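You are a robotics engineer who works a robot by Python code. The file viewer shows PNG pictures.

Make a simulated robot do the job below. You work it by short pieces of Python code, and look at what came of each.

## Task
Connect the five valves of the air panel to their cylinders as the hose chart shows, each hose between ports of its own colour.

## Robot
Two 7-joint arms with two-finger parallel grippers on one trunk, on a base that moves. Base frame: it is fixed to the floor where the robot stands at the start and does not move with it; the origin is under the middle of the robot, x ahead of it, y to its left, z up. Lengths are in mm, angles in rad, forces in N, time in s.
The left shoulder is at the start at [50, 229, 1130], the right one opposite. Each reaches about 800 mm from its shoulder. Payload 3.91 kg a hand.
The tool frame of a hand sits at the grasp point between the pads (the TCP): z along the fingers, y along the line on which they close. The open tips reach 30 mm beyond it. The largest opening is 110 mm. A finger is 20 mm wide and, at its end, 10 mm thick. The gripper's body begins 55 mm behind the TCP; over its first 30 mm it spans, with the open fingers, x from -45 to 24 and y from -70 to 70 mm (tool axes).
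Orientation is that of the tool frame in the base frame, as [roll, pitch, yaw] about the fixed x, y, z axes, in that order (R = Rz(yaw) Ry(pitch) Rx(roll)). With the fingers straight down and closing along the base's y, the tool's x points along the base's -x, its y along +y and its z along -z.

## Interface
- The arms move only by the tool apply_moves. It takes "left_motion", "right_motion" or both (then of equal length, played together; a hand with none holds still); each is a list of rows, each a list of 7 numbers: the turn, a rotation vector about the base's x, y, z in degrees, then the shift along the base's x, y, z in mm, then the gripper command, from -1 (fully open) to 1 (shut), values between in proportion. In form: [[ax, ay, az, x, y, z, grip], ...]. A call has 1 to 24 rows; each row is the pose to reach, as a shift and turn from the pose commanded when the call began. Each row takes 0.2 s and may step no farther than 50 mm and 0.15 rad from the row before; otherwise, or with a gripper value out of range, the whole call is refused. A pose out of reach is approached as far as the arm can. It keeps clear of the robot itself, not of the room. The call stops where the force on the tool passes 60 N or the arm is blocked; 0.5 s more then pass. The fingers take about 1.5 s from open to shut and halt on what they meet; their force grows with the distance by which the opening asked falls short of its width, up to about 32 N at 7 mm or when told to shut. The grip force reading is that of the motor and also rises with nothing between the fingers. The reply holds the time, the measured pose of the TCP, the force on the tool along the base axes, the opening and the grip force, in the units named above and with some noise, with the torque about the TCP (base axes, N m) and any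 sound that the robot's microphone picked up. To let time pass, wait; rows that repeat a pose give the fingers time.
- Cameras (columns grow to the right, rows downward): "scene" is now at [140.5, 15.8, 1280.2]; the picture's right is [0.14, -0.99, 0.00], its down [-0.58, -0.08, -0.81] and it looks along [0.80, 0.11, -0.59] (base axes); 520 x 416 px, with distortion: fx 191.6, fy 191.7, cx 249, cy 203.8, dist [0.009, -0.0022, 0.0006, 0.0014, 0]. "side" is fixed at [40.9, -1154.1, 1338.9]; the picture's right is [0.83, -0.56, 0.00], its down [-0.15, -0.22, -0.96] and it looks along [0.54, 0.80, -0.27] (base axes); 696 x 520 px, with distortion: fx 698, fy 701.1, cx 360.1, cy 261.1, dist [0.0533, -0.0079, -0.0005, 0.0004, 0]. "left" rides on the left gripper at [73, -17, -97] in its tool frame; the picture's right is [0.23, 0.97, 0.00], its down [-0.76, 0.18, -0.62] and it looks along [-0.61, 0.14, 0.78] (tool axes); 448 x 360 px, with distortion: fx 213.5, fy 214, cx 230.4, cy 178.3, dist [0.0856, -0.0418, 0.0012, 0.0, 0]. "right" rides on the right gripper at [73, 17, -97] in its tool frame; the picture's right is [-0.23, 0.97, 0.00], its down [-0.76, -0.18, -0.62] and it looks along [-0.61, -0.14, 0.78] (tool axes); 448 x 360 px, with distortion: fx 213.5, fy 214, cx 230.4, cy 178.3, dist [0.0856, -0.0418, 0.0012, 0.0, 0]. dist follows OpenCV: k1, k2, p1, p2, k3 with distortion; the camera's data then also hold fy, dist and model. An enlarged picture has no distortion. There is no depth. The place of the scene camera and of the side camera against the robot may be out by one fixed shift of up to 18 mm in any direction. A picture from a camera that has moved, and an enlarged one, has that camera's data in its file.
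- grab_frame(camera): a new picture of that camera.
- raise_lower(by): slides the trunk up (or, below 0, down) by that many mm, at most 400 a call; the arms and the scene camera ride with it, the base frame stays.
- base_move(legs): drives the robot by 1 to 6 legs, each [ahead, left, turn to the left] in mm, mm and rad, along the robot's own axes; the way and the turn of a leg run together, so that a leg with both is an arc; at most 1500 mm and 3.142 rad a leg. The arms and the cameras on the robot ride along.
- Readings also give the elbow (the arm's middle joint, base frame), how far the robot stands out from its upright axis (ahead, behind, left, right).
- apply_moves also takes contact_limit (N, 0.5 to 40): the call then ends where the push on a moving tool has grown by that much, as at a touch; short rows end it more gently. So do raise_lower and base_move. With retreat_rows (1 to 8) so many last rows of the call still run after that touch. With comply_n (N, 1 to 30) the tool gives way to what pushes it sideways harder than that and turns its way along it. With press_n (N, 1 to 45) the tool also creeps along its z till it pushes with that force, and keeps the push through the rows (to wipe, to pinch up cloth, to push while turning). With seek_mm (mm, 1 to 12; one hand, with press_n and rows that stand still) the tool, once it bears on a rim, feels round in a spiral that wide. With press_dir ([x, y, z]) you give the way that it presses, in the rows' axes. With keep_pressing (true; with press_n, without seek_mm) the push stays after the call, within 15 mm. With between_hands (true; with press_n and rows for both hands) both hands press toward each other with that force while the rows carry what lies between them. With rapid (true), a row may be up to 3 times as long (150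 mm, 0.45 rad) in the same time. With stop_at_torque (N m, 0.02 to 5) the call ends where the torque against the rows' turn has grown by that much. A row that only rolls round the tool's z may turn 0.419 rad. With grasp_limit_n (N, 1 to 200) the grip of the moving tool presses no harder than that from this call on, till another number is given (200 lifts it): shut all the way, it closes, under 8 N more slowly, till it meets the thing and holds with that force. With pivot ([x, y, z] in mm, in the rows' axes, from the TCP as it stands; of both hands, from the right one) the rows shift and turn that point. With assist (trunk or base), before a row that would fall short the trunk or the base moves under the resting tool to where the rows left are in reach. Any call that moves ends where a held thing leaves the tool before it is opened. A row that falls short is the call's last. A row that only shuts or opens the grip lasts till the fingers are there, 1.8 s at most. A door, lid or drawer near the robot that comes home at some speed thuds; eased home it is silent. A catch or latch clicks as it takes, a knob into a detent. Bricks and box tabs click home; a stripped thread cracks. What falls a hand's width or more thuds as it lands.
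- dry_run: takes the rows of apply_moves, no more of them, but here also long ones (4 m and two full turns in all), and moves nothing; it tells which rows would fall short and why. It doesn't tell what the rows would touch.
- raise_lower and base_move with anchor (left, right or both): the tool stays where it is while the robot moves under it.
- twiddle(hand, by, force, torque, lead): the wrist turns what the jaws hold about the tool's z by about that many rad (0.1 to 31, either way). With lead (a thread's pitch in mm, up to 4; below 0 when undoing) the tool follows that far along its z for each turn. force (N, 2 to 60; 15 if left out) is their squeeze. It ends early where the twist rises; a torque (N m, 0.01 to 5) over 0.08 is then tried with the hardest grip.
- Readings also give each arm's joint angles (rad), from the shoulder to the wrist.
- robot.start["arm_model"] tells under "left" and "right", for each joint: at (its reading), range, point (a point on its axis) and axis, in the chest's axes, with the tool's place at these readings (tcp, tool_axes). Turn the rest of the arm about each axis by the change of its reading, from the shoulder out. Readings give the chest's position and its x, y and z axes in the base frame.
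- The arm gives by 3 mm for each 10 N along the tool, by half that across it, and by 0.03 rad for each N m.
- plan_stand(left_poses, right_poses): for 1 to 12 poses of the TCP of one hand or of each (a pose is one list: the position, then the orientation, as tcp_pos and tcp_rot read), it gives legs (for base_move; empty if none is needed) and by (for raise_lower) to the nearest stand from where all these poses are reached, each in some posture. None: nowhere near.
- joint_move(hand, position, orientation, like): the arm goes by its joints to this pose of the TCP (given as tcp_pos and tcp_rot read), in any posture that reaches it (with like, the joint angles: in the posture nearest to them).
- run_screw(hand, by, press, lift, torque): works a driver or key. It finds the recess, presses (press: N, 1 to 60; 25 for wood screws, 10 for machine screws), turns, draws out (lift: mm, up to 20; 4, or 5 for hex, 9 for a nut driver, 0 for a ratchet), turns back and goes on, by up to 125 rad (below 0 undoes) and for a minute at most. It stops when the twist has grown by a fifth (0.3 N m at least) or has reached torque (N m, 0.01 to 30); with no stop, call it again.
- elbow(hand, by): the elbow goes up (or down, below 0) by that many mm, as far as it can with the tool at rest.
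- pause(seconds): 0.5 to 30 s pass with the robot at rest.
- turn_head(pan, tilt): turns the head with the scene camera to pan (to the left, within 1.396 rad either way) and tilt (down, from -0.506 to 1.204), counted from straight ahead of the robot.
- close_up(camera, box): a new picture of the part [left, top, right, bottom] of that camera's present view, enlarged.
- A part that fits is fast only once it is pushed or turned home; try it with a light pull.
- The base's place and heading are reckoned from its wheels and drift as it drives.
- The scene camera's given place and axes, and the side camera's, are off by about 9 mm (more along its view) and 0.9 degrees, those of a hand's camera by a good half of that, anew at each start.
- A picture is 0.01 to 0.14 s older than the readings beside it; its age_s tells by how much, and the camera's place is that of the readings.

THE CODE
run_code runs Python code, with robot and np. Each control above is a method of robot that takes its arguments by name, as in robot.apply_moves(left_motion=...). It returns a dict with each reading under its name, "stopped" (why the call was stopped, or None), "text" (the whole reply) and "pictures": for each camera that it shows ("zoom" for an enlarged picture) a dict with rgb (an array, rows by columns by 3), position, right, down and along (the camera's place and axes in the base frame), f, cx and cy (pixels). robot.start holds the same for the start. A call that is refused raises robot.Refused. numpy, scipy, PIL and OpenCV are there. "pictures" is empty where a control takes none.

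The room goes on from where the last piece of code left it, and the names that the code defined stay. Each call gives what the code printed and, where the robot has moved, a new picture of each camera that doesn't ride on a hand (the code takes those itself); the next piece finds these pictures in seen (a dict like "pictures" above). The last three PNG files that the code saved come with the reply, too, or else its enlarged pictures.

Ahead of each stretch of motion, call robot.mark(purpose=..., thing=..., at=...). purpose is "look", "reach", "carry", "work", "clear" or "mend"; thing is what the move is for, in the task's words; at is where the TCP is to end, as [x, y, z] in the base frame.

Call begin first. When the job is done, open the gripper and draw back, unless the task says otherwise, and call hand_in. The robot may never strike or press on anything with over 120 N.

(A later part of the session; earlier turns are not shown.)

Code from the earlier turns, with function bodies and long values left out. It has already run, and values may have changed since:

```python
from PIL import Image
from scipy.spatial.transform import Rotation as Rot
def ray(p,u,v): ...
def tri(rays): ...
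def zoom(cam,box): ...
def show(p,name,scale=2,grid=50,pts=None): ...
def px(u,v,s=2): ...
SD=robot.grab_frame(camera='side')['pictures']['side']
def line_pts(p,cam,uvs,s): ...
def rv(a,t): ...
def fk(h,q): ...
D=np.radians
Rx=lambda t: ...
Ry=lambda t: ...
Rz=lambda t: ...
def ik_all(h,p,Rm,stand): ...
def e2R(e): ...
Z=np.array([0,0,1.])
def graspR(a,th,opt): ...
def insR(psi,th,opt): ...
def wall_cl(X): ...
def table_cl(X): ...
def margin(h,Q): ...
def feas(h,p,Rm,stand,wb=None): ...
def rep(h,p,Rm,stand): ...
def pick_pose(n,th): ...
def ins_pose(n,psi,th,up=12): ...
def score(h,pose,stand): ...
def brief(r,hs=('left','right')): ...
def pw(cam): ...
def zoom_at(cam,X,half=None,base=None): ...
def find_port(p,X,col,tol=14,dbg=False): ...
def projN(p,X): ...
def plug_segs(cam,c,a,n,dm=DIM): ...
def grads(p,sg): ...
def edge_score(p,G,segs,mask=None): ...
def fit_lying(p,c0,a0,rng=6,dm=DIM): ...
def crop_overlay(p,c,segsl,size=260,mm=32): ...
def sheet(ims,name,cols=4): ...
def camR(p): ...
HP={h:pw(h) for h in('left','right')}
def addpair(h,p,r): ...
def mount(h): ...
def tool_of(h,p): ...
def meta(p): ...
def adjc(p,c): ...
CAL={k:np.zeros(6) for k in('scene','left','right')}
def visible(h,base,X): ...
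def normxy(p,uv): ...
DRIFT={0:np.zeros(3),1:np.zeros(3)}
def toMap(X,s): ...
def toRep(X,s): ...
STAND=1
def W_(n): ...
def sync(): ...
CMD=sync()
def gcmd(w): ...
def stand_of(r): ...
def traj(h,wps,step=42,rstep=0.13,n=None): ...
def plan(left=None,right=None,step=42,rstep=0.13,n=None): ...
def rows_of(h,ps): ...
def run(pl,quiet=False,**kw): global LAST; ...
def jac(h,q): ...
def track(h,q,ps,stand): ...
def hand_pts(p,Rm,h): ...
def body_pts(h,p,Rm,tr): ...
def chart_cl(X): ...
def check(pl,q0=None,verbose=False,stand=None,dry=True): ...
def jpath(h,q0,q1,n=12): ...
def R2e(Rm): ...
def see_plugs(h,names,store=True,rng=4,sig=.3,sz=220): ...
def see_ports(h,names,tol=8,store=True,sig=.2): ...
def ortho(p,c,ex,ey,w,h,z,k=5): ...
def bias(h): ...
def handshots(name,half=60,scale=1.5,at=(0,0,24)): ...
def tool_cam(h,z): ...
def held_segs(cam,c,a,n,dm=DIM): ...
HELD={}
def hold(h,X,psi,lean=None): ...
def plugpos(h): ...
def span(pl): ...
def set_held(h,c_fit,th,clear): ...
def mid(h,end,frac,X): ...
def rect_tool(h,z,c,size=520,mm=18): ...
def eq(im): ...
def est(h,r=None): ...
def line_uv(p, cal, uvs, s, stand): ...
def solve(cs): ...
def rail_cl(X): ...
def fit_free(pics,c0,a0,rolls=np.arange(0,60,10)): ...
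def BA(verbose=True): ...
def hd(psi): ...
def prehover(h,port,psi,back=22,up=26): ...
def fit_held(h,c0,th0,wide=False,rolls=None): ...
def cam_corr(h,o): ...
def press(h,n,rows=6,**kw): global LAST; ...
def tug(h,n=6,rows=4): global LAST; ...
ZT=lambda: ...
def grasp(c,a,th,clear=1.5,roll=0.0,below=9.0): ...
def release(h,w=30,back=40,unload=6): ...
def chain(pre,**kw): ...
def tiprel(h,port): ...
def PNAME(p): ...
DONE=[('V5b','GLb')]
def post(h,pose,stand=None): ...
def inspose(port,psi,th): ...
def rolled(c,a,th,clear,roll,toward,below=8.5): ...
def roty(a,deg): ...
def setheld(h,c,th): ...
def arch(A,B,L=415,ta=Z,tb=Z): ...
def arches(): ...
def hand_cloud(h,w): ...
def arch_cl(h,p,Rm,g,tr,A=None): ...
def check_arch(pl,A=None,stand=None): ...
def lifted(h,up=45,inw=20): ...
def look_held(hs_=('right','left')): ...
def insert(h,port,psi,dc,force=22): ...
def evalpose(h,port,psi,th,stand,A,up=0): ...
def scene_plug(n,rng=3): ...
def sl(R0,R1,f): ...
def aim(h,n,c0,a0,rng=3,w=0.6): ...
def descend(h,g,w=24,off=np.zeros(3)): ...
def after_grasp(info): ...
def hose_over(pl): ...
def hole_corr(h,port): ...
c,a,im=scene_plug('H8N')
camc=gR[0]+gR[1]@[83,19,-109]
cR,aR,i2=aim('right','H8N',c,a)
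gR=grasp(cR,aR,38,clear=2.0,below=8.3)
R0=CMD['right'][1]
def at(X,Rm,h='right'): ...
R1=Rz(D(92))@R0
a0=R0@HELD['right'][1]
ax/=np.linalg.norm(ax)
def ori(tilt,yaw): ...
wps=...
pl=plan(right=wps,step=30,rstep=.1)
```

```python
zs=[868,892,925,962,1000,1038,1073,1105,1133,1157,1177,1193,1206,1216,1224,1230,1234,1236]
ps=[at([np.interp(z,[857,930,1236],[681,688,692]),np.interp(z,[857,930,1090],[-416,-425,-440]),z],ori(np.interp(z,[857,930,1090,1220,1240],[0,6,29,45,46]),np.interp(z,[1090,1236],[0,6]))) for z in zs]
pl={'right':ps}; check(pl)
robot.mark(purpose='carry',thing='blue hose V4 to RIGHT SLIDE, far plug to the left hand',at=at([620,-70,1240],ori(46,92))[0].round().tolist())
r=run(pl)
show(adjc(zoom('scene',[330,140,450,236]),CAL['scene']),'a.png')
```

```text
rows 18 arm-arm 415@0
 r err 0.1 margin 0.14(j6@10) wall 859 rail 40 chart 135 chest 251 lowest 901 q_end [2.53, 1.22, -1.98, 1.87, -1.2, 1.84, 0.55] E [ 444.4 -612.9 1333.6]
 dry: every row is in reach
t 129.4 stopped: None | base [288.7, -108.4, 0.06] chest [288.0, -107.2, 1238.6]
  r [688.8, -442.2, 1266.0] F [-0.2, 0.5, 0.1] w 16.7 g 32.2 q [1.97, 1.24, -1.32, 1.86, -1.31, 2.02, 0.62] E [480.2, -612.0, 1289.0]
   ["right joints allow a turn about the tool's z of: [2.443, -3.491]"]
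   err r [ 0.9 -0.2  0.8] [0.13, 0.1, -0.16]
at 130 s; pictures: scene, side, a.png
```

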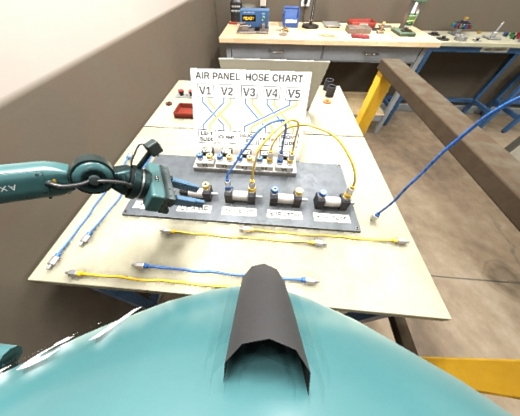

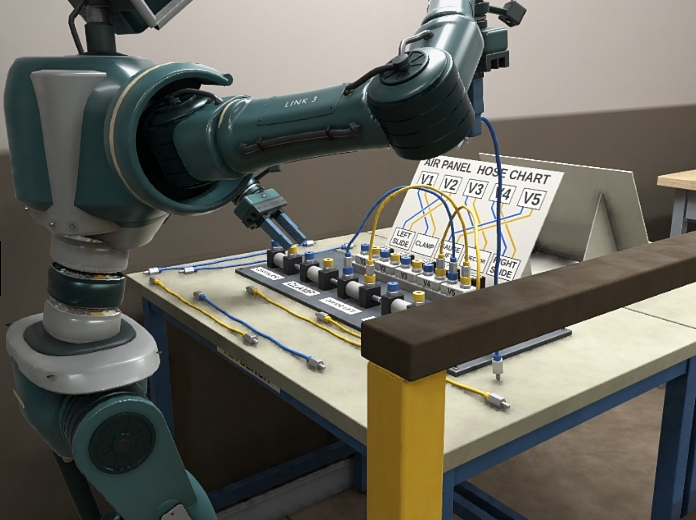

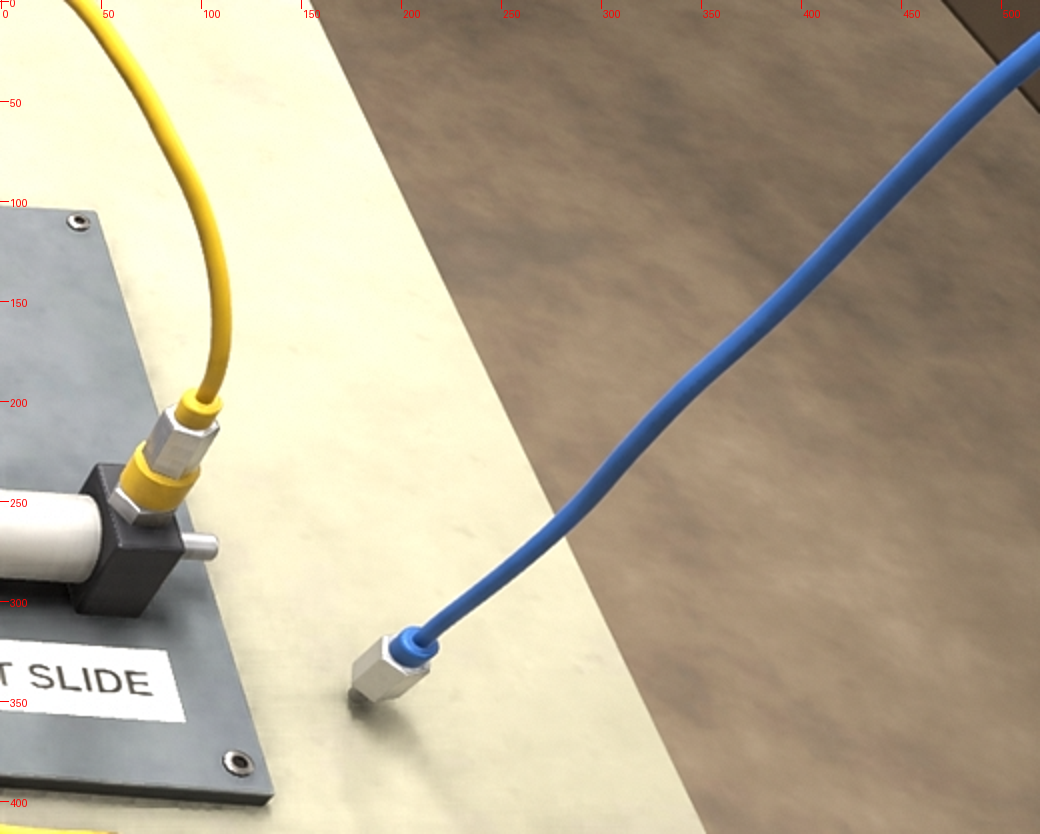

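```python
N=20; u=np.arange(1,N+1)/N; mj=lambda t:(lambda t:10*t**3-15*t**4+6*t**5)(np.clip(t,0,1))
s=mj((u-.05)/.8); up=46*(mj(u/.22)-mj((u-.76)/.24)); ps=[]
for i in range(N):
    yaw=6+86*s[i]; P=np.array([775,-427.])*(1-s[i])+np.array([622,10.])*s[i]; d=np.array([np.cos(D(yaw+1.5)),np.sin(D(yaw+1.5))])
    tilt=46+9*mj(u[i]/.2)-5*s[i]
    ps.append(at([*(P-84*d),1236+up[i]-2*s[i]],ori(tilt,yaw)))
pl={'right':ps}; check(pl)
P=np.array([CMD['right'][0]]+[p[0] for p in ps]); print('max step',np.linalg.norm(np.diff(P,axis=0),axis=1).max(),(Rot.from_matrix([p[1] for p in ps[1:]])*Rot.from_matrix([p[1] for p in ps[:-1]]).inv()).magnitude().max())
```

```text
rows 20 arm-arm 205@19
 r err 0.2 margin 0.11(j6@0) wall 524 rail 170 chart 135 chest 116 lowest 1205 q_end [2.24, 0.38, -1.62, 1.8, -0.89, 1.42, -0.16] E [ 588.7 -415.9 1421.1]
 dry: every row is in reach
max step 42.18220114316402 0.17436600824636078
at 130 s; pictures: scene, side
```

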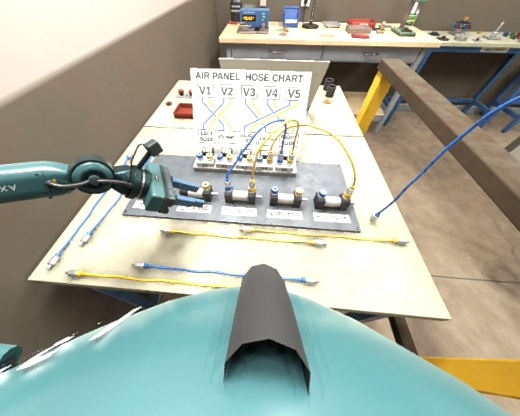

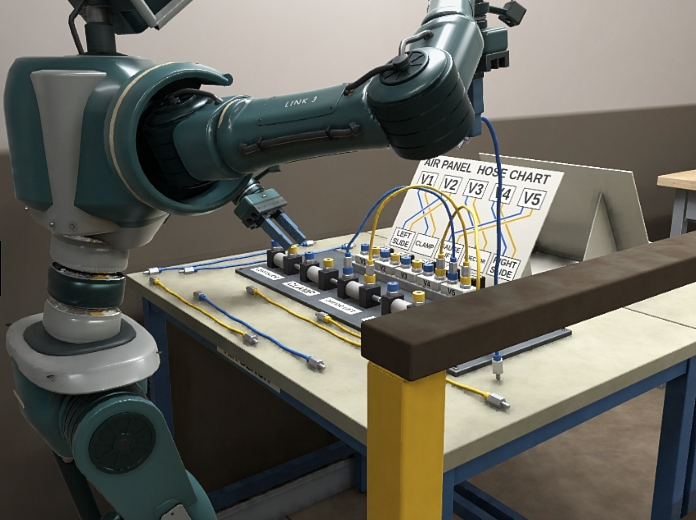

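```python
N=24; u=np.arange(1,N+1)/N
s=mj((u-.03)/.83); up=46*(mj(u/.2)-mj((u-.78)/.22)); ps=[]
for i in range(N):
    yaw=6+86*s[i]; P=np.array([775,-427.])*(1-s[i])+np.array([622,10.])*s[i]; d=np.array([np.cos(D(yaw+1.5)),np.sin(D(yaw+1.5))])
    ps.append(at([*(P-84*d),1236+up[i]-3*s[i]],ori(46+9*mj(u[i]/.2)-7*s[i],yaw)))
r=run({'right':ps})
S2=pw('scene'); fz=adjc(zoom_at('scene',[622,10,875],base=adjc(S2,CAL['scene'])),CAL['scene']); show(fz,'a.png')
SDc=adjc(SD,CAL['side']); fz3=adjc(zoom_at('side',toRep([622,10,875],0),base=SDc),CAL['side']); show(fz3,'c.png',1.5)
Image.fromarray(HP['left']['rgb']).resize((896,720)).save('b.png')
```

```text
t 135.0 stopped: None | base [288.7, -108.3, 0.06] chest [288.5, -107.5, 1236.1]
  r [627.6, -79.0, 1263.1] F [0.1, -0.3, 0.2] w 16.7 g 31.9 q [1.95, 0.32, -1.28, 1.78, -1.11, 1.7, -0.01] E [630.0, -396.0, 1348.2]
   ["right joints allow a turn about the tool's z of: [3.84, -2.967]"]
   err r [ 0.7 -0.2  1. ] [0.07, 0.33, 0.27]
at 135 s; pictures: scene, side, a.png, c.png, b.png
```

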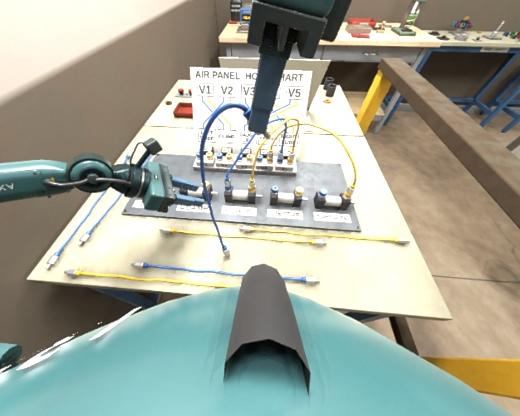

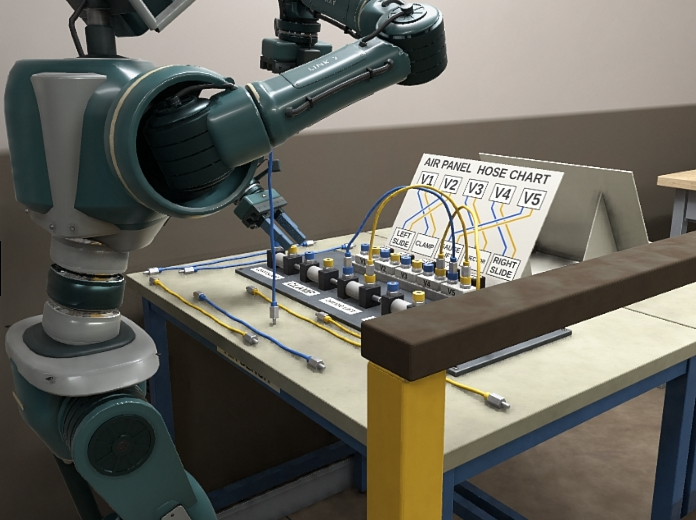

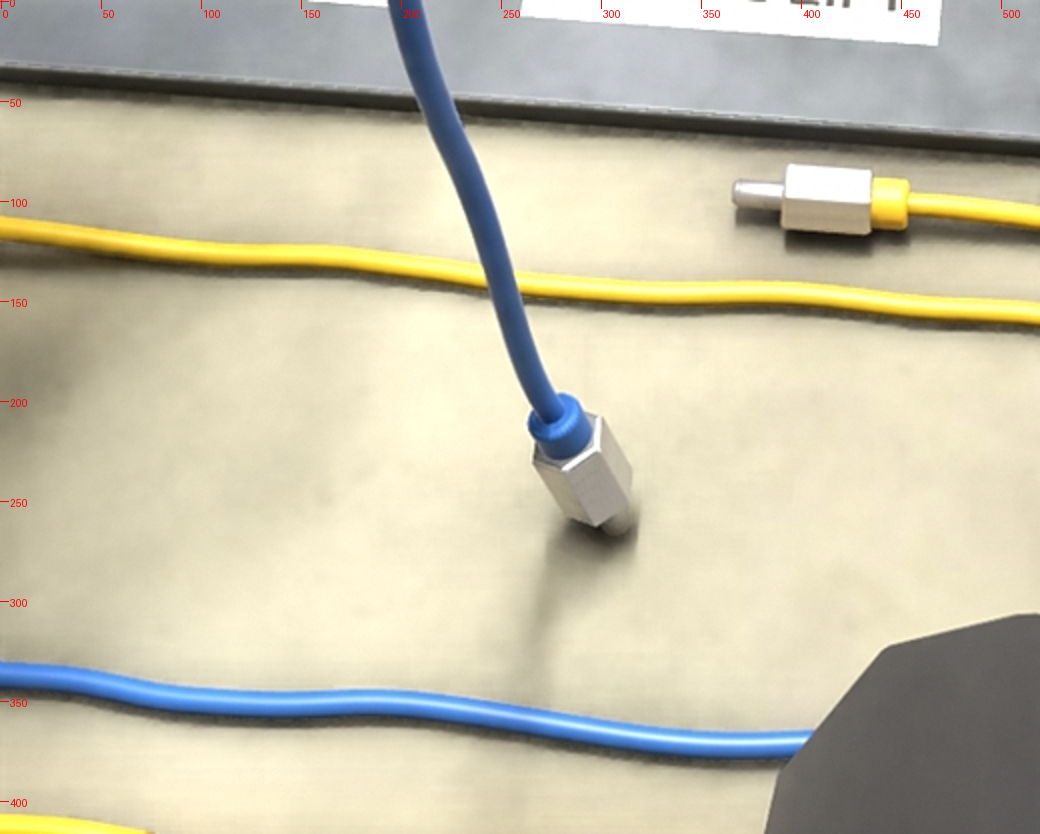

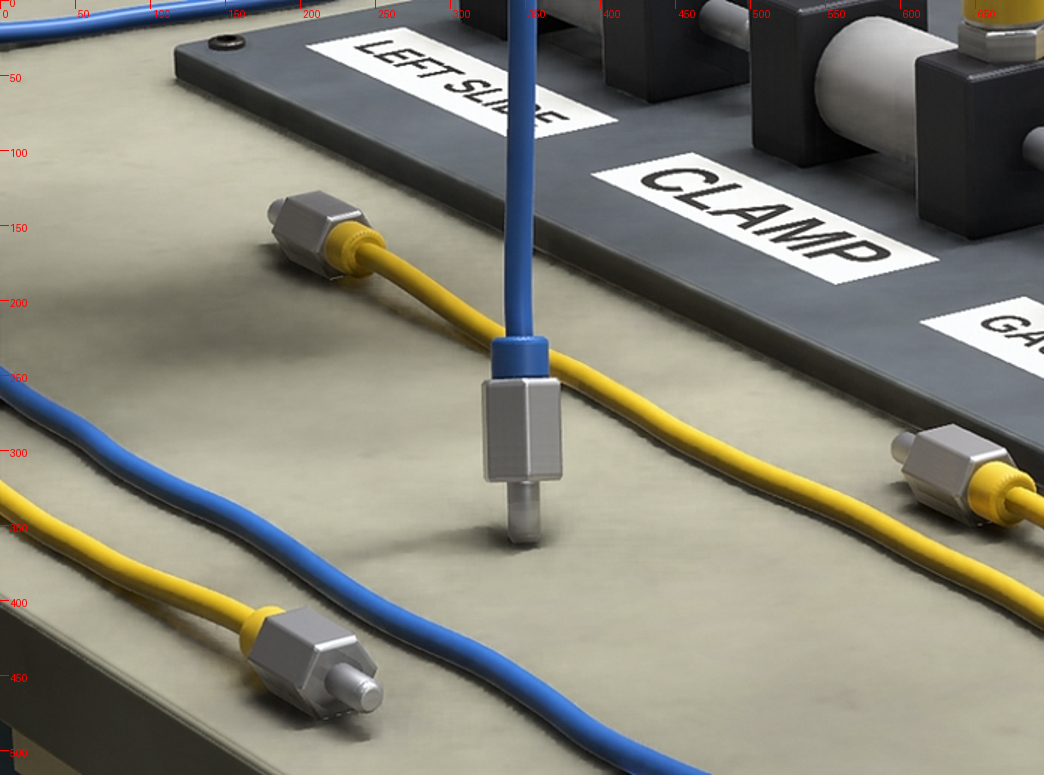

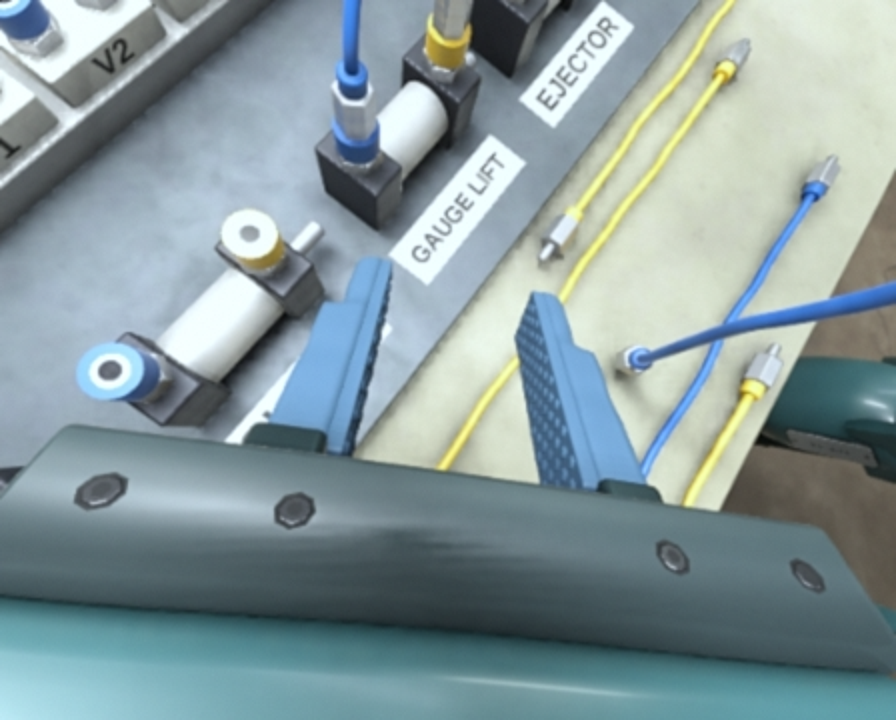

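```python
def side_map(z):
    """side picture with its camera moved into the present stand's frame"""
    q=adjc(z,CAL['side']); Rr=Rz(-DRIFT[STAND][2])@Rz(DRIFT[0][2]); q['position']=toRep(toMap(q['position'],0),STAND)
    for k in('right','down','along'): q[k]=Rr@q[k]
    return q
zs_=zoom_at('side',toRep([622,10,875],0),base=SDc); fz3=side_map(zs_)
tip,e1=tri([ray(fz,*px(618,520)),ray(fz3,*px(524,540,1.5))]); top,e2=tri([ray(fz,*px(555,415)),ray(fz3,*px(520,340,1.5))]); print(tip,top,np.linalg.norm(top-tip),e1,e2)
a0=(tip-top)/np.linalg.norm(tip-top); c0=top+a0*19.5
fz2=adjc(zoom_at('left',c0,half=40,base=adjc(HP['left'],CAL['left'])),CAL['left'])
c,a,n,ims=fit_free([fz,fz3,fz2],c0,a0,rolls=(0,20,40)); sheet(ims,'a.png',3)
b=np.cross(a,n)
for k in range(3):
    f_=np.cos(k*np.pi/3)*n+np.sin(k*np.pi/3)*b; print('flat normal az',np.degrees(np.arctan2(f_[1],f_[0])).round(1),f_[2].round(2))
```

```text
[611.4 -12.6 849.2] [617.6  -0.7 889.7] 42.65883050119337 [0.33395529900412896, 0.33395529900395327] [0.1289402104116896, 0.12894021041156215]
fit [614.4  -5.8 872.1] [-0.14, -0.268, -0.953] [0.94, -0.35, -0.04] offs [-0.3 -0.4 -1.9  0.1] -11.917225429248552
flat normal az -20.6 -0.04
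flat normal az -79.0 0.24
flat normal az -141.3 0.28
at 135 s; pictures: a.png
```

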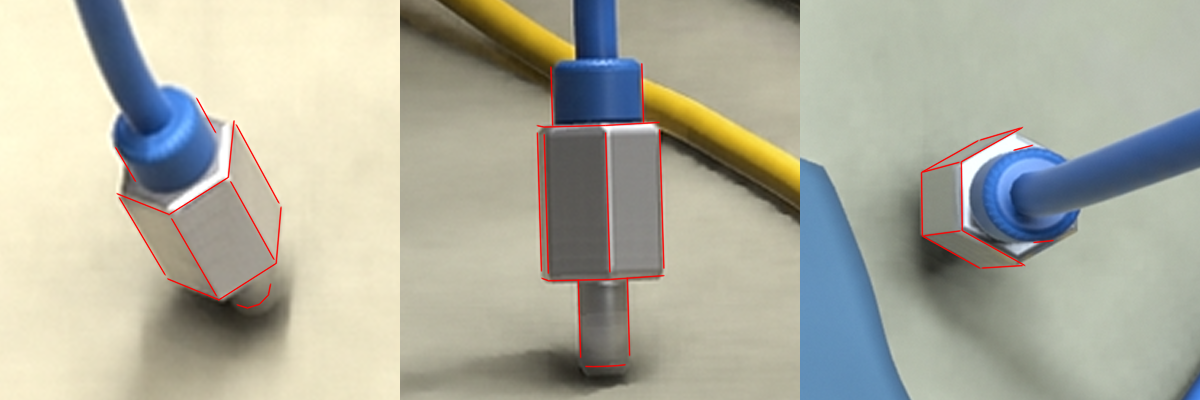

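```python
import inspect
names=['plan','chain','run','check','check_arch','hose_over','span','track','post','inspose','evalpose','feas','hold','at','mid','lifted','sl','hd','insR','graspR','grasp','descend','after_grasp','aim','scene_plug','see_plugs','see_ports','fit_held','look_held','setheld','fit_free','fit_lying','hole_corr','insert','press','tug','tiprel','release','est','sync','brief','zoom','zoom_at','show','sheet','ortho','adjc','side_map','tri','ray','px','pw','BA','toMap','toRep','gcmd','W_','ZT']
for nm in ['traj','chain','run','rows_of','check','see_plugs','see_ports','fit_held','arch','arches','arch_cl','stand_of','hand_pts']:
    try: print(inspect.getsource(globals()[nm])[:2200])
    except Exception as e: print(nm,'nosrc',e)
S=pw('scene'); show(S,'a.png',2); show(pw('side'),'b.png',1.5); sheet([pw('left')['rgb'],pw('right')['rgb']],'c.png',2)
print(DONE, HELD, CMD)
```

```text
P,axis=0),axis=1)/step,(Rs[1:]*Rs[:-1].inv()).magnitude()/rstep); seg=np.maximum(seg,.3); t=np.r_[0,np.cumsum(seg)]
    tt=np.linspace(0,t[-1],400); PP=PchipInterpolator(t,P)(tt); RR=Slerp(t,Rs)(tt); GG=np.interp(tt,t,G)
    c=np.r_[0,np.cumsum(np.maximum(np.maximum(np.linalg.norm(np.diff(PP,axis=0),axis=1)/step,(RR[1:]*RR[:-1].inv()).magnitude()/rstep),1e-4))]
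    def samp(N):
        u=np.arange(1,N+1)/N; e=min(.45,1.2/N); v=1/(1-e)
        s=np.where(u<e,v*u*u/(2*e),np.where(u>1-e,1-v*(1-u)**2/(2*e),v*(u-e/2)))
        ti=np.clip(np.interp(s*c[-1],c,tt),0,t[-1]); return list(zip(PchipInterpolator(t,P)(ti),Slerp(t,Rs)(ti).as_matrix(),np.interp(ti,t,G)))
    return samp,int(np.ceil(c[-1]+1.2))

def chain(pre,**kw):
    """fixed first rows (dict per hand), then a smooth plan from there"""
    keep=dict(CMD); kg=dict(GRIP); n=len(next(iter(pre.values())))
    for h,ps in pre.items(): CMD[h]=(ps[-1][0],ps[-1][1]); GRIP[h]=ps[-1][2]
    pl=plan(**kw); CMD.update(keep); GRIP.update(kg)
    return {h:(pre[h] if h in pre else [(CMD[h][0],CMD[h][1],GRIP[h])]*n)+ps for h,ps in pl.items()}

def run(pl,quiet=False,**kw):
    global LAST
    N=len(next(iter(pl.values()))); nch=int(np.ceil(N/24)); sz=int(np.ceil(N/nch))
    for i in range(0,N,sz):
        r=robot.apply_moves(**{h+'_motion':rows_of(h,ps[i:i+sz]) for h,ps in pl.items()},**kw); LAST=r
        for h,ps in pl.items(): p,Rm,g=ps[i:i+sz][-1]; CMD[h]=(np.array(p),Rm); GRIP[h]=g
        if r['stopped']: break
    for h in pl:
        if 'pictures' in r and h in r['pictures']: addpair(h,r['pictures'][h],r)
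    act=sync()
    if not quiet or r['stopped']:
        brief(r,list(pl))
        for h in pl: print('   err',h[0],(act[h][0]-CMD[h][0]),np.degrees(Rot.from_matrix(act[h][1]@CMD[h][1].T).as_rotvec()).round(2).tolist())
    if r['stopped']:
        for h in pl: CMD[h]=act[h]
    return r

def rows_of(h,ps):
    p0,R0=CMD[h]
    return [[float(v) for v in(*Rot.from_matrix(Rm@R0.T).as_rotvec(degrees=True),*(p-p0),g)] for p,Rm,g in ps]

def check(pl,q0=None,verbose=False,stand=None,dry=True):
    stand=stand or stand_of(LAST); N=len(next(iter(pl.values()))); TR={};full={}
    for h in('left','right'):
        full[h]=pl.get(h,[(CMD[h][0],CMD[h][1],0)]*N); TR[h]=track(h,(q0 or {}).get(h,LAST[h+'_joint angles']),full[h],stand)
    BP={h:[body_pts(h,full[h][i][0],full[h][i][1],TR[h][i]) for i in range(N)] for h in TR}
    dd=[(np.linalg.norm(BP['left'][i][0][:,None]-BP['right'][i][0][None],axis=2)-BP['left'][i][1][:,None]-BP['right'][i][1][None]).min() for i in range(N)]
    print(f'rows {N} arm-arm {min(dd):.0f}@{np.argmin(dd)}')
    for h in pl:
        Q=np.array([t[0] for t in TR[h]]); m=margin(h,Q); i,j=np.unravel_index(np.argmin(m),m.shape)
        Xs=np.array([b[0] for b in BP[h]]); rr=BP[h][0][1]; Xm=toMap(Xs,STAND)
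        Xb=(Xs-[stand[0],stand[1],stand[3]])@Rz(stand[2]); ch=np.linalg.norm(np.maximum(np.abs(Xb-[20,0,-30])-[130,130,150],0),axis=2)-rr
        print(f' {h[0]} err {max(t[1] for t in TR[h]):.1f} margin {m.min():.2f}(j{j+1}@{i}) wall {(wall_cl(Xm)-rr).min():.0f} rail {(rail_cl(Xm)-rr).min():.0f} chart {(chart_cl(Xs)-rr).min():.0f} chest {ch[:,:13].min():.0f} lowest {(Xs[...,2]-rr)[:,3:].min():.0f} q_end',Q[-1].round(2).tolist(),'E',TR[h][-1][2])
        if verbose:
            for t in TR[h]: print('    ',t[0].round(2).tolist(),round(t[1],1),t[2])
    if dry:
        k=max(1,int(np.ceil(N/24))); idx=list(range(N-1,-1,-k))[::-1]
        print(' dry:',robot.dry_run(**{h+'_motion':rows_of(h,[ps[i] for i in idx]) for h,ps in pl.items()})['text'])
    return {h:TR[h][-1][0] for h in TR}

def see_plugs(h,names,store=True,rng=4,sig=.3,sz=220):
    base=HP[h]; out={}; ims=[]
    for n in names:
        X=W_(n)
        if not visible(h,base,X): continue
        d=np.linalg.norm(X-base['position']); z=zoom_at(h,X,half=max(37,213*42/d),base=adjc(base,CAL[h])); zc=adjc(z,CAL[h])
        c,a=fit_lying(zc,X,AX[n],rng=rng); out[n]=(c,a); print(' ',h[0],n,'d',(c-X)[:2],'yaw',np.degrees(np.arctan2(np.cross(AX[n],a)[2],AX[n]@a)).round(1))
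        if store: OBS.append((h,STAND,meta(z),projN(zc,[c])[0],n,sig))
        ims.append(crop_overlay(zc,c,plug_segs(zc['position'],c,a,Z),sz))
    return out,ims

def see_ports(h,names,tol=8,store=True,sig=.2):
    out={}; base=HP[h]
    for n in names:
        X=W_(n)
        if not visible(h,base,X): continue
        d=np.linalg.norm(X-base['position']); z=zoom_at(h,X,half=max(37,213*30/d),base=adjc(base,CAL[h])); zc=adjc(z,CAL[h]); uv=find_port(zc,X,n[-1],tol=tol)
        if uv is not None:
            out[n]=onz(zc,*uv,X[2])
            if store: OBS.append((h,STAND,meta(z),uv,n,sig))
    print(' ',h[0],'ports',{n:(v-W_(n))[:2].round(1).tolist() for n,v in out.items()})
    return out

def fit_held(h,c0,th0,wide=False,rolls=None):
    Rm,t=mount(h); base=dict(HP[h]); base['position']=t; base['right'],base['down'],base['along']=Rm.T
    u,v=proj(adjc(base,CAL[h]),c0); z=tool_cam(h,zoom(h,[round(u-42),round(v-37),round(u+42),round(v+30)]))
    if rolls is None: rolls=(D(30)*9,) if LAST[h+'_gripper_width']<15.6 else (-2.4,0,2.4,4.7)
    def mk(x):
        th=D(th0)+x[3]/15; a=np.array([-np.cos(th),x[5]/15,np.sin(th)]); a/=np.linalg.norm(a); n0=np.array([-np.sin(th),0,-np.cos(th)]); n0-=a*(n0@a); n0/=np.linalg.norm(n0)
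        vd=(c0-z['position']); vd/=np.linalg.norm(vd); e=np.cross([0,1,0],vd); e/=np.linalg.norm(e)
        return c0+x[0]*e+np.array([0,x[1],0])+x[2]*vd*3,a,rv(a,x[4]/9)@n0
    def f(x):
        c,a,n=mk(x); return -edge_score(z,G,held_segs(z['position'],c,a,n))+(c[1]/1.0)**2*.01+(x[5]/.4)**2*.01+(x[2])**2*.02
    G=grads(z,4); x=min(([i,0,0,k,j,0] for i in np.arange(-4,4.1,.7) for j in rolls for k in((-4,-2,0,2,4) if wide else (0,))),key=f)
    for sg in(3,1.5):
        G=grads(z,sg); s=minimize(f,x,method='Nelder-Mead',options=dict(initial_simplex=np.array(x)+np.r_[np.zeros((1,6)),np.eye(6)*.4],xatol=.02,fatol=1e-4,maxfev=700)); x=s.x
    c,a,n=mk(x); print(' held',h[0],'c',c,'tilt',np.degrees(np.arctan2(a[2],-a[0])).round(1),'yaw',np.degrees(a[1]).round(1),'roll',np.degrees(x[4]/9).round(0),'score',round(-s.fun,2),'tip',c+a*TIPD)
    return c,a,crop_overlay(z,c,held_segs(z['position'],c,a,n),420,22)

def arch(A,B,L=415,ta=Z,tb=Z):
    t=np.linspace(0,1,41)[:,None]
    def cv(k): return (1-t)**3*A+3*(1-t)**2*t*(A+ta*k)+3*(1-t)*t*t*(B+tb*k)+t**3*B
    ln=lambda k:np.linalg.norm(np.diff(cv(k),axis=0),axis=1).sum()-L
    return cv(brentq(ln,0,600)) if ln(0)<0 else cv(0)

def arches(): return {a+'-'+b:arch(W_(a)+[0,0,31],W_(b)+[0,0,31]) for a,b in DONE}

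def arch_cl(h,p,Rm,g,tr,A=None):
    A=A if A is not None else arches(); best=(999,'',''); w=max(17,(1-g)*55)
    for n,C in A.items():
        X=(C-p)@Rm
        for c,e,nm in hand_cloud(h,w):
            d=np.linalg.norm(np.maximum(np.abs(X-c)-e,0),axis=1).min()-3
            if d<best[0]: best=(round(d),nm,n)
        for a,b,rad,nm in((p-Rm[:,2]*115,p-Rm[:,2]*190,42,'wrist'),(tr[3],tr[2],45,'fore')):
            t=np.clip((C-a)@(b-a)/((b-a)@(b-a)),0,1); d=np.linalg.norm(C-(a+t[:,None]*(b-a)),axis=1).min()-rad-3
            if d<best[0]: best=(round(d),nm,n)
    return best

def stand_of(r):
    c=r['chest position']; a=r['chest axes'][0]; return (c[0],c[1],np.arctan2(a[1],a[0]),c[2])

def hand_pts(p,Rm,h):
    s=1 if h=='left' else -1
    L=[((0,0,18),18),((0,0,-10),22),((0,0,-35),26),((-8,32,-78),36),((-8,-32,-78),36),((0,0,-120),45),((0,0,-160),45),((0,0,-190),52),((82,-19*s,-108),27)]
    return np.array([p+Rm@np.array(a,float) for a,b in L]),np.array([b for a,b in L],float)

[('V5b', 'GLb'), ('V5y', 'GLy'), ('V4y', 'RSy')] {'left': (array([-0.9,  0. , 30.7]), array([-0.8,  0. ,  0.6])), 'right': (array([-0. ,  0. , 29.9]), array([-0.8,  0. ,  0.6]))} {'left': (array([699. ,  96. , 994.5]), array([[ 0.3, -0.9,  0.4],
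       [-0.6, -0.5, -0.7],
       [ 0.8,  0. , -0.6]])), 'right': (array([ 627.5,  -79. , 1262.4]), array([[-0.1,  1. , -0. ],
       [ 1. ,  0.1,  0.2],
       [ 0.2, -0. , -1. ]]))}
at 135 s; pictures: a.png, b.png, c.png
```

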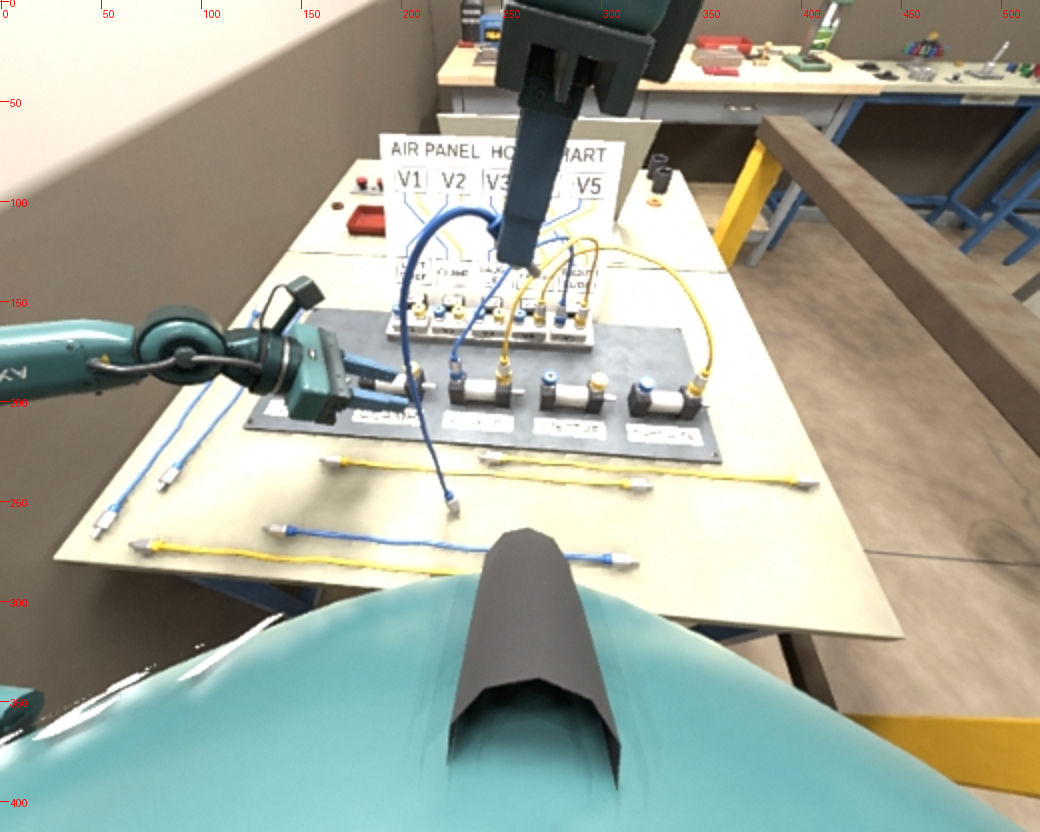

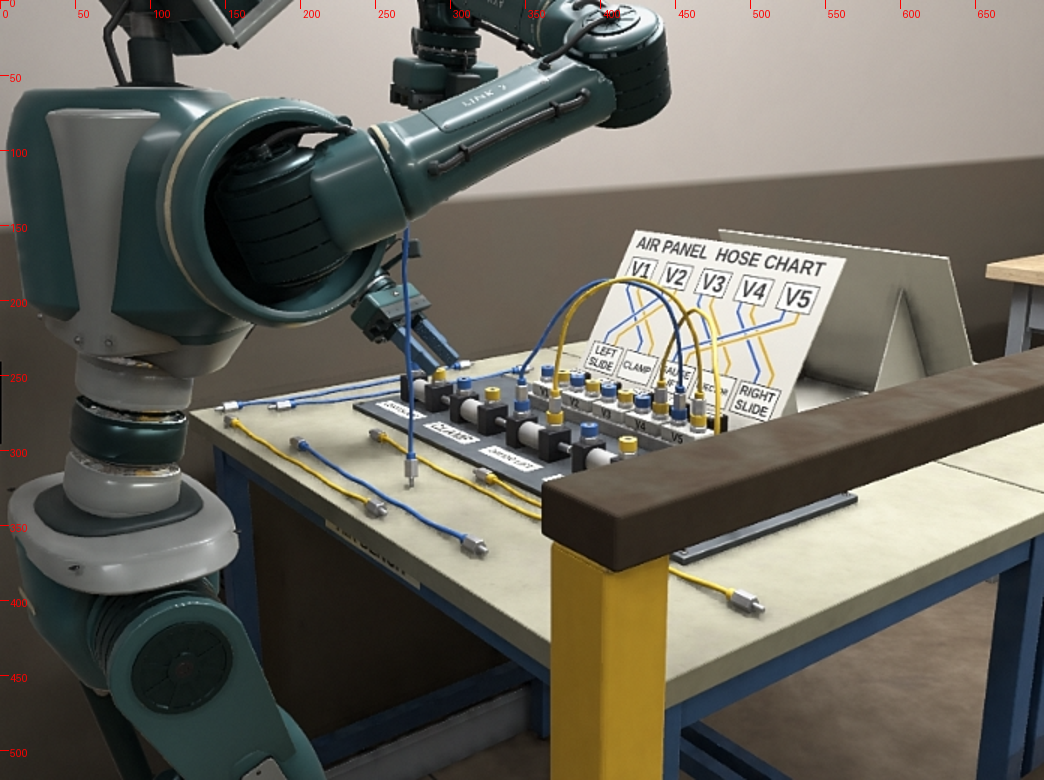

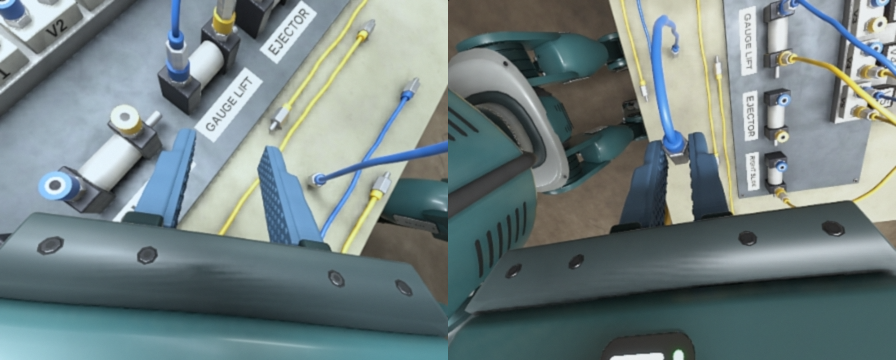

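```python
def stand_grasp(c,a,yw,th=40,ct=(-2.5,0,25)):
    t=D(th); a_t=np.array([-np.cos(t),0,np.sin(t)]); Y=np.array([0,1.,0]); yw=yw-a*(yw@a); yw/=np.linalg.norm(yw)
    Rg=np.c_[a,yw,np.cross(a,yw)]@np.c_[a_t,Y,np.cross(a_t,Y)].T
    return c-Rg@np.array(ct,float),Rg
def lowpts(p,Rm,w):
    F=[(x,s*y,30) for x in(-10,10) for s in(-1,1) for y in(w/2,w/2+10)]; B=[(x,s*70,z) for x in(-45,24) for s in(-1,1) for z in(-55,-85)]
    F=p+np.array(F)@Rm.T; B=p+np.array(B)@Rm.T
    return (F[:,2].min()-ZT()).round(1),(B[:,2].min()-ZT()).round(1),B[B[:,2].argmin()].round()
print(c,a,n)
for k in range(12):
    yw=rv(a,D(30*k))@n; p_,R_=stand_grasp(c,a,yw); hdg=np.degrees(np.arctan2(R_[1,2],R_[0,2]))
    if -100<hdg<0: print(k,'hdg',hdg.round(),'down',np.degrees(np.arcsin(-R_[2,2])).round(),p_,lowpts(p_,R_,32),post('left',(p_,R_)))
```

```text
[614.4  -5.8 872.1] [-0.1 -0.3 -1. ] [ 0.9 -0.4 -0. ]
2 hdg -5.0 down 49.0 [599.8  -3.5 892.5] (np.float64(8.8), np.float64(40.7), array([518.,  53., 889.])) n 8 m 0.13 q [-0.51, -0.09, -0.47, 2.34, 2.74, 1.18, 0.51] E [193.6  79.4 958.1]
3 hdg -35.0 down 40.0 [600.5   5.2 889.9] (np.float64(7.1), np.float64(23.8), array([557.,  93., 873.])) n 8 m 0.11 q [-0.54, -0.11, -0.13, 2.34, -2.75, 1.11, -0.32] E [185.   80.3 962.2]
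4 hdg -62.0 down 32.0 [605.5  12.2 887.2] (np.float64(7.5), np.float64(11.5), array([612., 108., 860.])) n 26 m 0.36 q [-0.36, 0.02, 0.05, 2.16, -2.17, 1.36, -0.83] E [232.8 125.7 939.4]
5 hdg -87.0 down 25.0 [613.6  15.7 885.1] (np.float64(9.9), np.float64(7.3), array([669.,  94., 856.])) n 28 m 0.64 q [-0.08, 0.48, -0.23, 1.88, -1.62, 1.3, -1.14] E [312.7 262.6 958.4]
at 135 s; pictures: none, as the robot has not moved
```

```python
yw=rv(a,D(120))@n; pg,Rg=stand_grasp(c,a,yw,th=42); print(lowpts(pg,Rg,32))
pre_=(pg-Rg[:,2]*32,Rg,gcmd(34))
pl=plan(left=[(np.array([622,80,945.]),sl(CMD['left'][1],Rg,.6),gcmd(38)),pre_],step=32)
check(pl,verbose=True); check_arch(pl)
for p_,R_,g_ in pl['left']:
    hz=R_[:,2]*[1,1,0]; hz/=np.linalg.norm(hz); print(p_, ((p_+R_@[10,0,30]-c)@hz).round())
```

```text
(np.float64(7.5), np.float64(14.5), array([613., 108., 863.]))
rows 7 arm-arm 206@0
 l err 0.0 margin 0.26(j4@4) wall 23 rail 581 chart 135 chest 119 lowest 897 q_end [0.66, 1.22, -1.5, 2.24, -2.42, 0.19, 0.43] E [ 385.4  412.5 1137.9]
     [1.37, 1.28, -1.8, 2.14, -1.5, 0.41, -0.41] 0.0 [ 412.4  421.  1210.3]
     [1.33, 1.32, -1.83, 2.19, -1.55, 0.35, -0.37] 0.0 [ 399.2  424.4 1208. ]
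     [1.28, 1.34, -1.87, 2.23, -1.62, 0.27, -0.3] 0.0 [ 390.7  426.1 1204.7]
     [1.21, 1.34, -1.91, 2.25, -1.75, 0.19, -0.18] 0.0 [ 388.3  425.9 1198.7]
     [1.02, 1.31, -1.8, 2.25, -2.08, 0.15, 0.13] 0.0 [ 389.5  422.9 1180.9]
     [0.75, 1.25, -1.57, 2.24, -2.34, 0.18, 0.36] 0.0 [ 386.4  416.5 1151. ]
     [0.66, 1.22, -1.5, 2.24, -2.42, 0.19, 0.43] 0.0 [ 385.4  412.5 1137.9]
 dry: every row is in reach
 arch l [93, 111, 129, 149, 164, 177, 181] (93, 'fing', 'V5b-GLb')
[688.6  95.8 989.5] -19.0
[664.7  93.2 976.7] -31.0
[641.9  87.9 961.9] -38.0
[621.7  79.9 944.7] -42.0
[606.7  64.7 927.4] -36.0
[596.7  44.6 912. ] -23.0
[593.6  35.6 905.5] -16.0
at 135 s; pictures: scene, side
```

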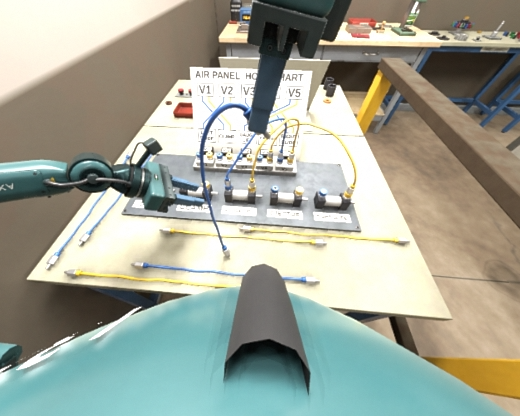

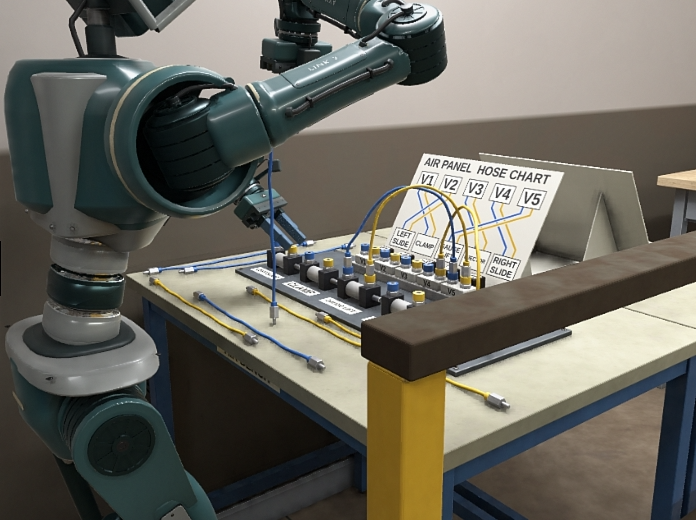

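```python
robot.mark(purpose='reach',thing='free plug of the blue hose',at=pg.round().tolist())
r=run(pl)
def see_free(h,c0,a0):
    base=HP[h]; d=np.linalg.norm(c0-base['position']); z=zoom_at(h,c0,half=max(37,213*42/d),base=adjc(base,CAL[h]))
    T,Rt=CMD[h]; Te,_=est(h); zt=tool_cam(h,z); zc=dict(zt); zc['position']=np.array([T[0],T[1],(T[2]+Te[2])/2])+Rt@zt['position']
    for k in('right','down','along'): zc[k]=Rt@zt[k]
    S2=pw('scene'); zs=adjc(zoom_at('scene',c0,base=adjc(S2,CAL['scene'])),CAL['scene'])
    zd=side_map(zoom_at('side',c0,base=side_map(pw('side'))))
    return fit_free([zc,zd,zs],c0,a0)
c2,a2,n2,ims=see_free('left',c,a); sheet(ims,'a.png',3); print(c2-c)
```

```text
t 136.9 stopped: None | base [288.7, -108.3, 0.06] chest [288.4, -107.4, 1236.1]
  l [593.5, 35.6, 906.2] F [0.2, 0.1, 1.2] w 34.2 g 0.0 q [0.67, 1.22, -1.51, 2.23, -2.42, 0.19, 0.43] E [384.5, 414.8, 1139.6]
   ["left joints allow a turn about the tool's z of: [3.84, -3.84]"]
   err l [ 0.9 -0.1  1.5] [-0.06, -0.1, -0.09]
fit [611.6  -6.  872.4] [-0.067, -0.322, -0.944] [0.93, -0.36, 0.06] offs [-0.5 -0.3  0.4  0.3] -11.814517610474855
[-2.8 -0.2  0.2]
at 137 s; pictures: scene, side, a.png
```

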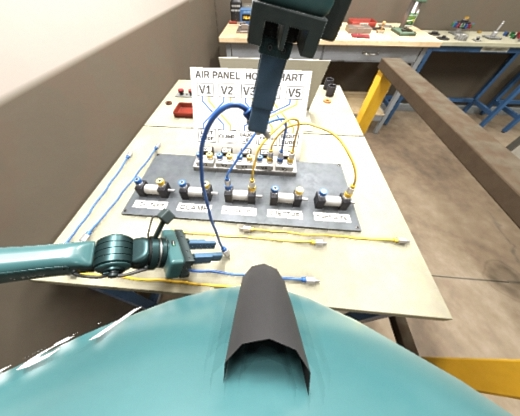

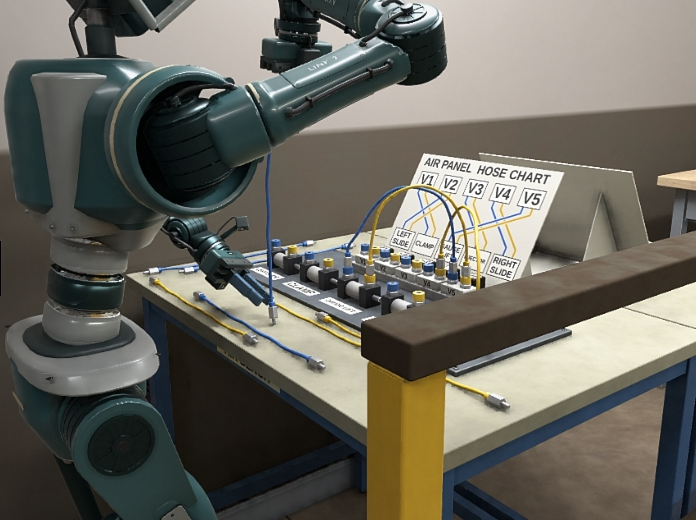

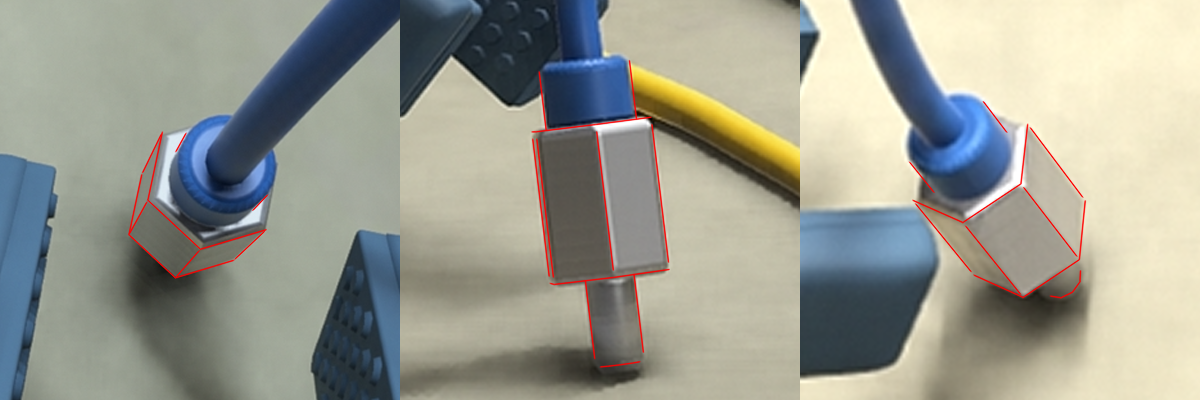

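```python
yw2=max([rv(a2,D(60*k))@n2 for k in range(6)],key=lambda v:v@yw); pg,Rg=stand_grasp(c2,a2,yw2,th=42); print(pg,lowpts(pg,Rg,32),np.degrees(Rot.from_matrix(Rg@CMD['left'][1].T).magnitude()),np.degrees(np.arcsin(-Rg[2,2])))
print('rel',Rg.T@(CMD['left'][0]-pg))
g34=gcmd(34); seq=[(pg-Rg[:,2]*18,sl(CMD['left'][1],Rg,.7),g34),(pg-Rg[:,2]*5,Rg,g34),(pg,Rg,g34),(pg,Rg,1.0),(pg,Rg,1.0)]
check({'left':seq},dry=False)
```

```text
[602.2  12.6 886.4] (np.float64(8.4), np.float64(8.2), array([612., 107., 857.])) 5.610659543982433 28.398453402667
rel [  6.1  -1.8 -30.4]
rows 5 arm-arm 246@0
 l err 0.0 margin 0.28(j5@1) wall 42 rail 557 chart 135 chest 124 lowest 873 q_end [0.47, 1.11, -1.36, 2.14, -2.56, 0.13, 0.43] E [ 383.6  396.6 1098.8]
at 137 s; pictures: none, as the robot has not moved
```

```python
hz=Rg[:,2]*[1,1,0]; hz/=np.linalg.norm(hz); lat=np.cross(Z,hz)
a3=a2-lat*(a2@lat)*.35; a3/=np.linalg.norm(a3)
pg,Rg=stand_grasp(c2,a3,yw2,th=42.5,ct=(-2.3,0,25)); print(pg,lowpts(pg,Rg,32),np.degrees(np.arccos(a2@a3)))
seq=[(pg-Rg[:,2]*18+[0,0,1],sl(CMD['left'][1],Rg,.7),g34),(pg-Rg[:,2]*5,Rg,g34),(pg,Rg,g34),(pg,Rg,1.0),(pg,Rg,1.0)]
robot.mark(purpose='reach',thing='free plug of the blue hose',at=pg.round().tolist())
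r=run({'left':seq})
cl,al,im=fit_held('left',np.array([-2.3,0,25]),42.5,wide=True); sheet([im],'a.png',1)
print('far corner',(np.array([-10,0,30])-cl)@al)
```

```text
[601.   11.9 886.4] (np.float64(9.8), np.float64(12.7), array([611., 108., 861.])) 4.236938055431181
t 138.8 stopped: None | base [288.7, -108.4, 0.06] chest [287.0, -106.8, 1238.1]
  l [600.1, 11.3, 886.4] F [-0.1, -0.3, -0.5] w 14.7 g 31.8 q [0.31, 1.08, -1.2, 2.16, -2.68, 0.19, 0.43] E [364.7, 391.9, 1082.6]
   ["left joints allow a turn about the tool's z of: [3.665, -4.014]"]
   err l [ 0.5 -0.7  0.5] [0.09, -0.11, 0.1]
 held l c [-2.1 -0.9 26.2] tilt 42.5 yaw 3.9 roll 27.0 score 2.18 tip [-19.3   0.7  42. ]
far corner 8.4391355053073
at 139 s; pictures: scene, side, a.png
```

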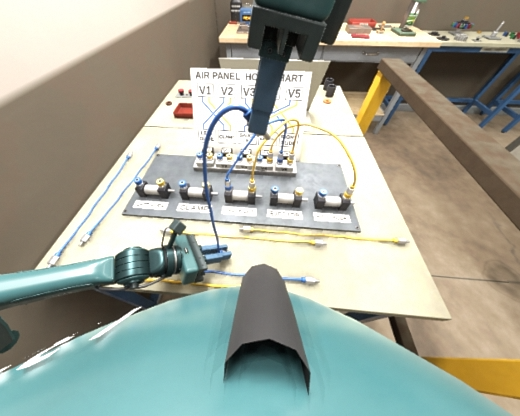

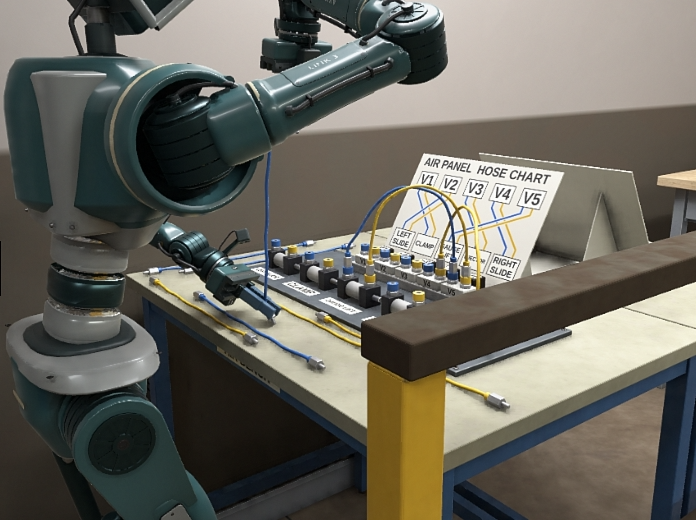

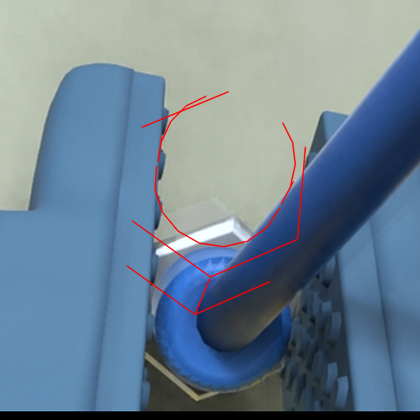

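```python
h='left'; T,Rt=est(h); X=T+Rt@np.array([-2.3,0,25])
base=HP[h]; z=zoom_at(h,X,half=50,base=adjc(base,CAL[h])); zc=adjc(z,CAL[h])
S2=pw('scene'); zs=adjc(zoom_at('scene',X,base=adjc(S2,CAL['scene'])),CAL['scene'])
zd=side_map(zoom_at('side',X,base=side_map(pw('side'))))
zr=adjc(zoom_at('right',X,half=37,base=adjc(HP['right'],CAL['right'])),CAL['right'])
ims=[crop_overlay(p_,X,plug_segs(p_['position'],X,Rt@np.array([-np.cos(D(42.5)),0,np.sin(D(42.5))]),Rt[:,1]),480,36) for p_ in (zc,zd,zs,zr)]
sheet(ims,'a.png',2)
```

```text
at 139 s; pictures: a.png
```

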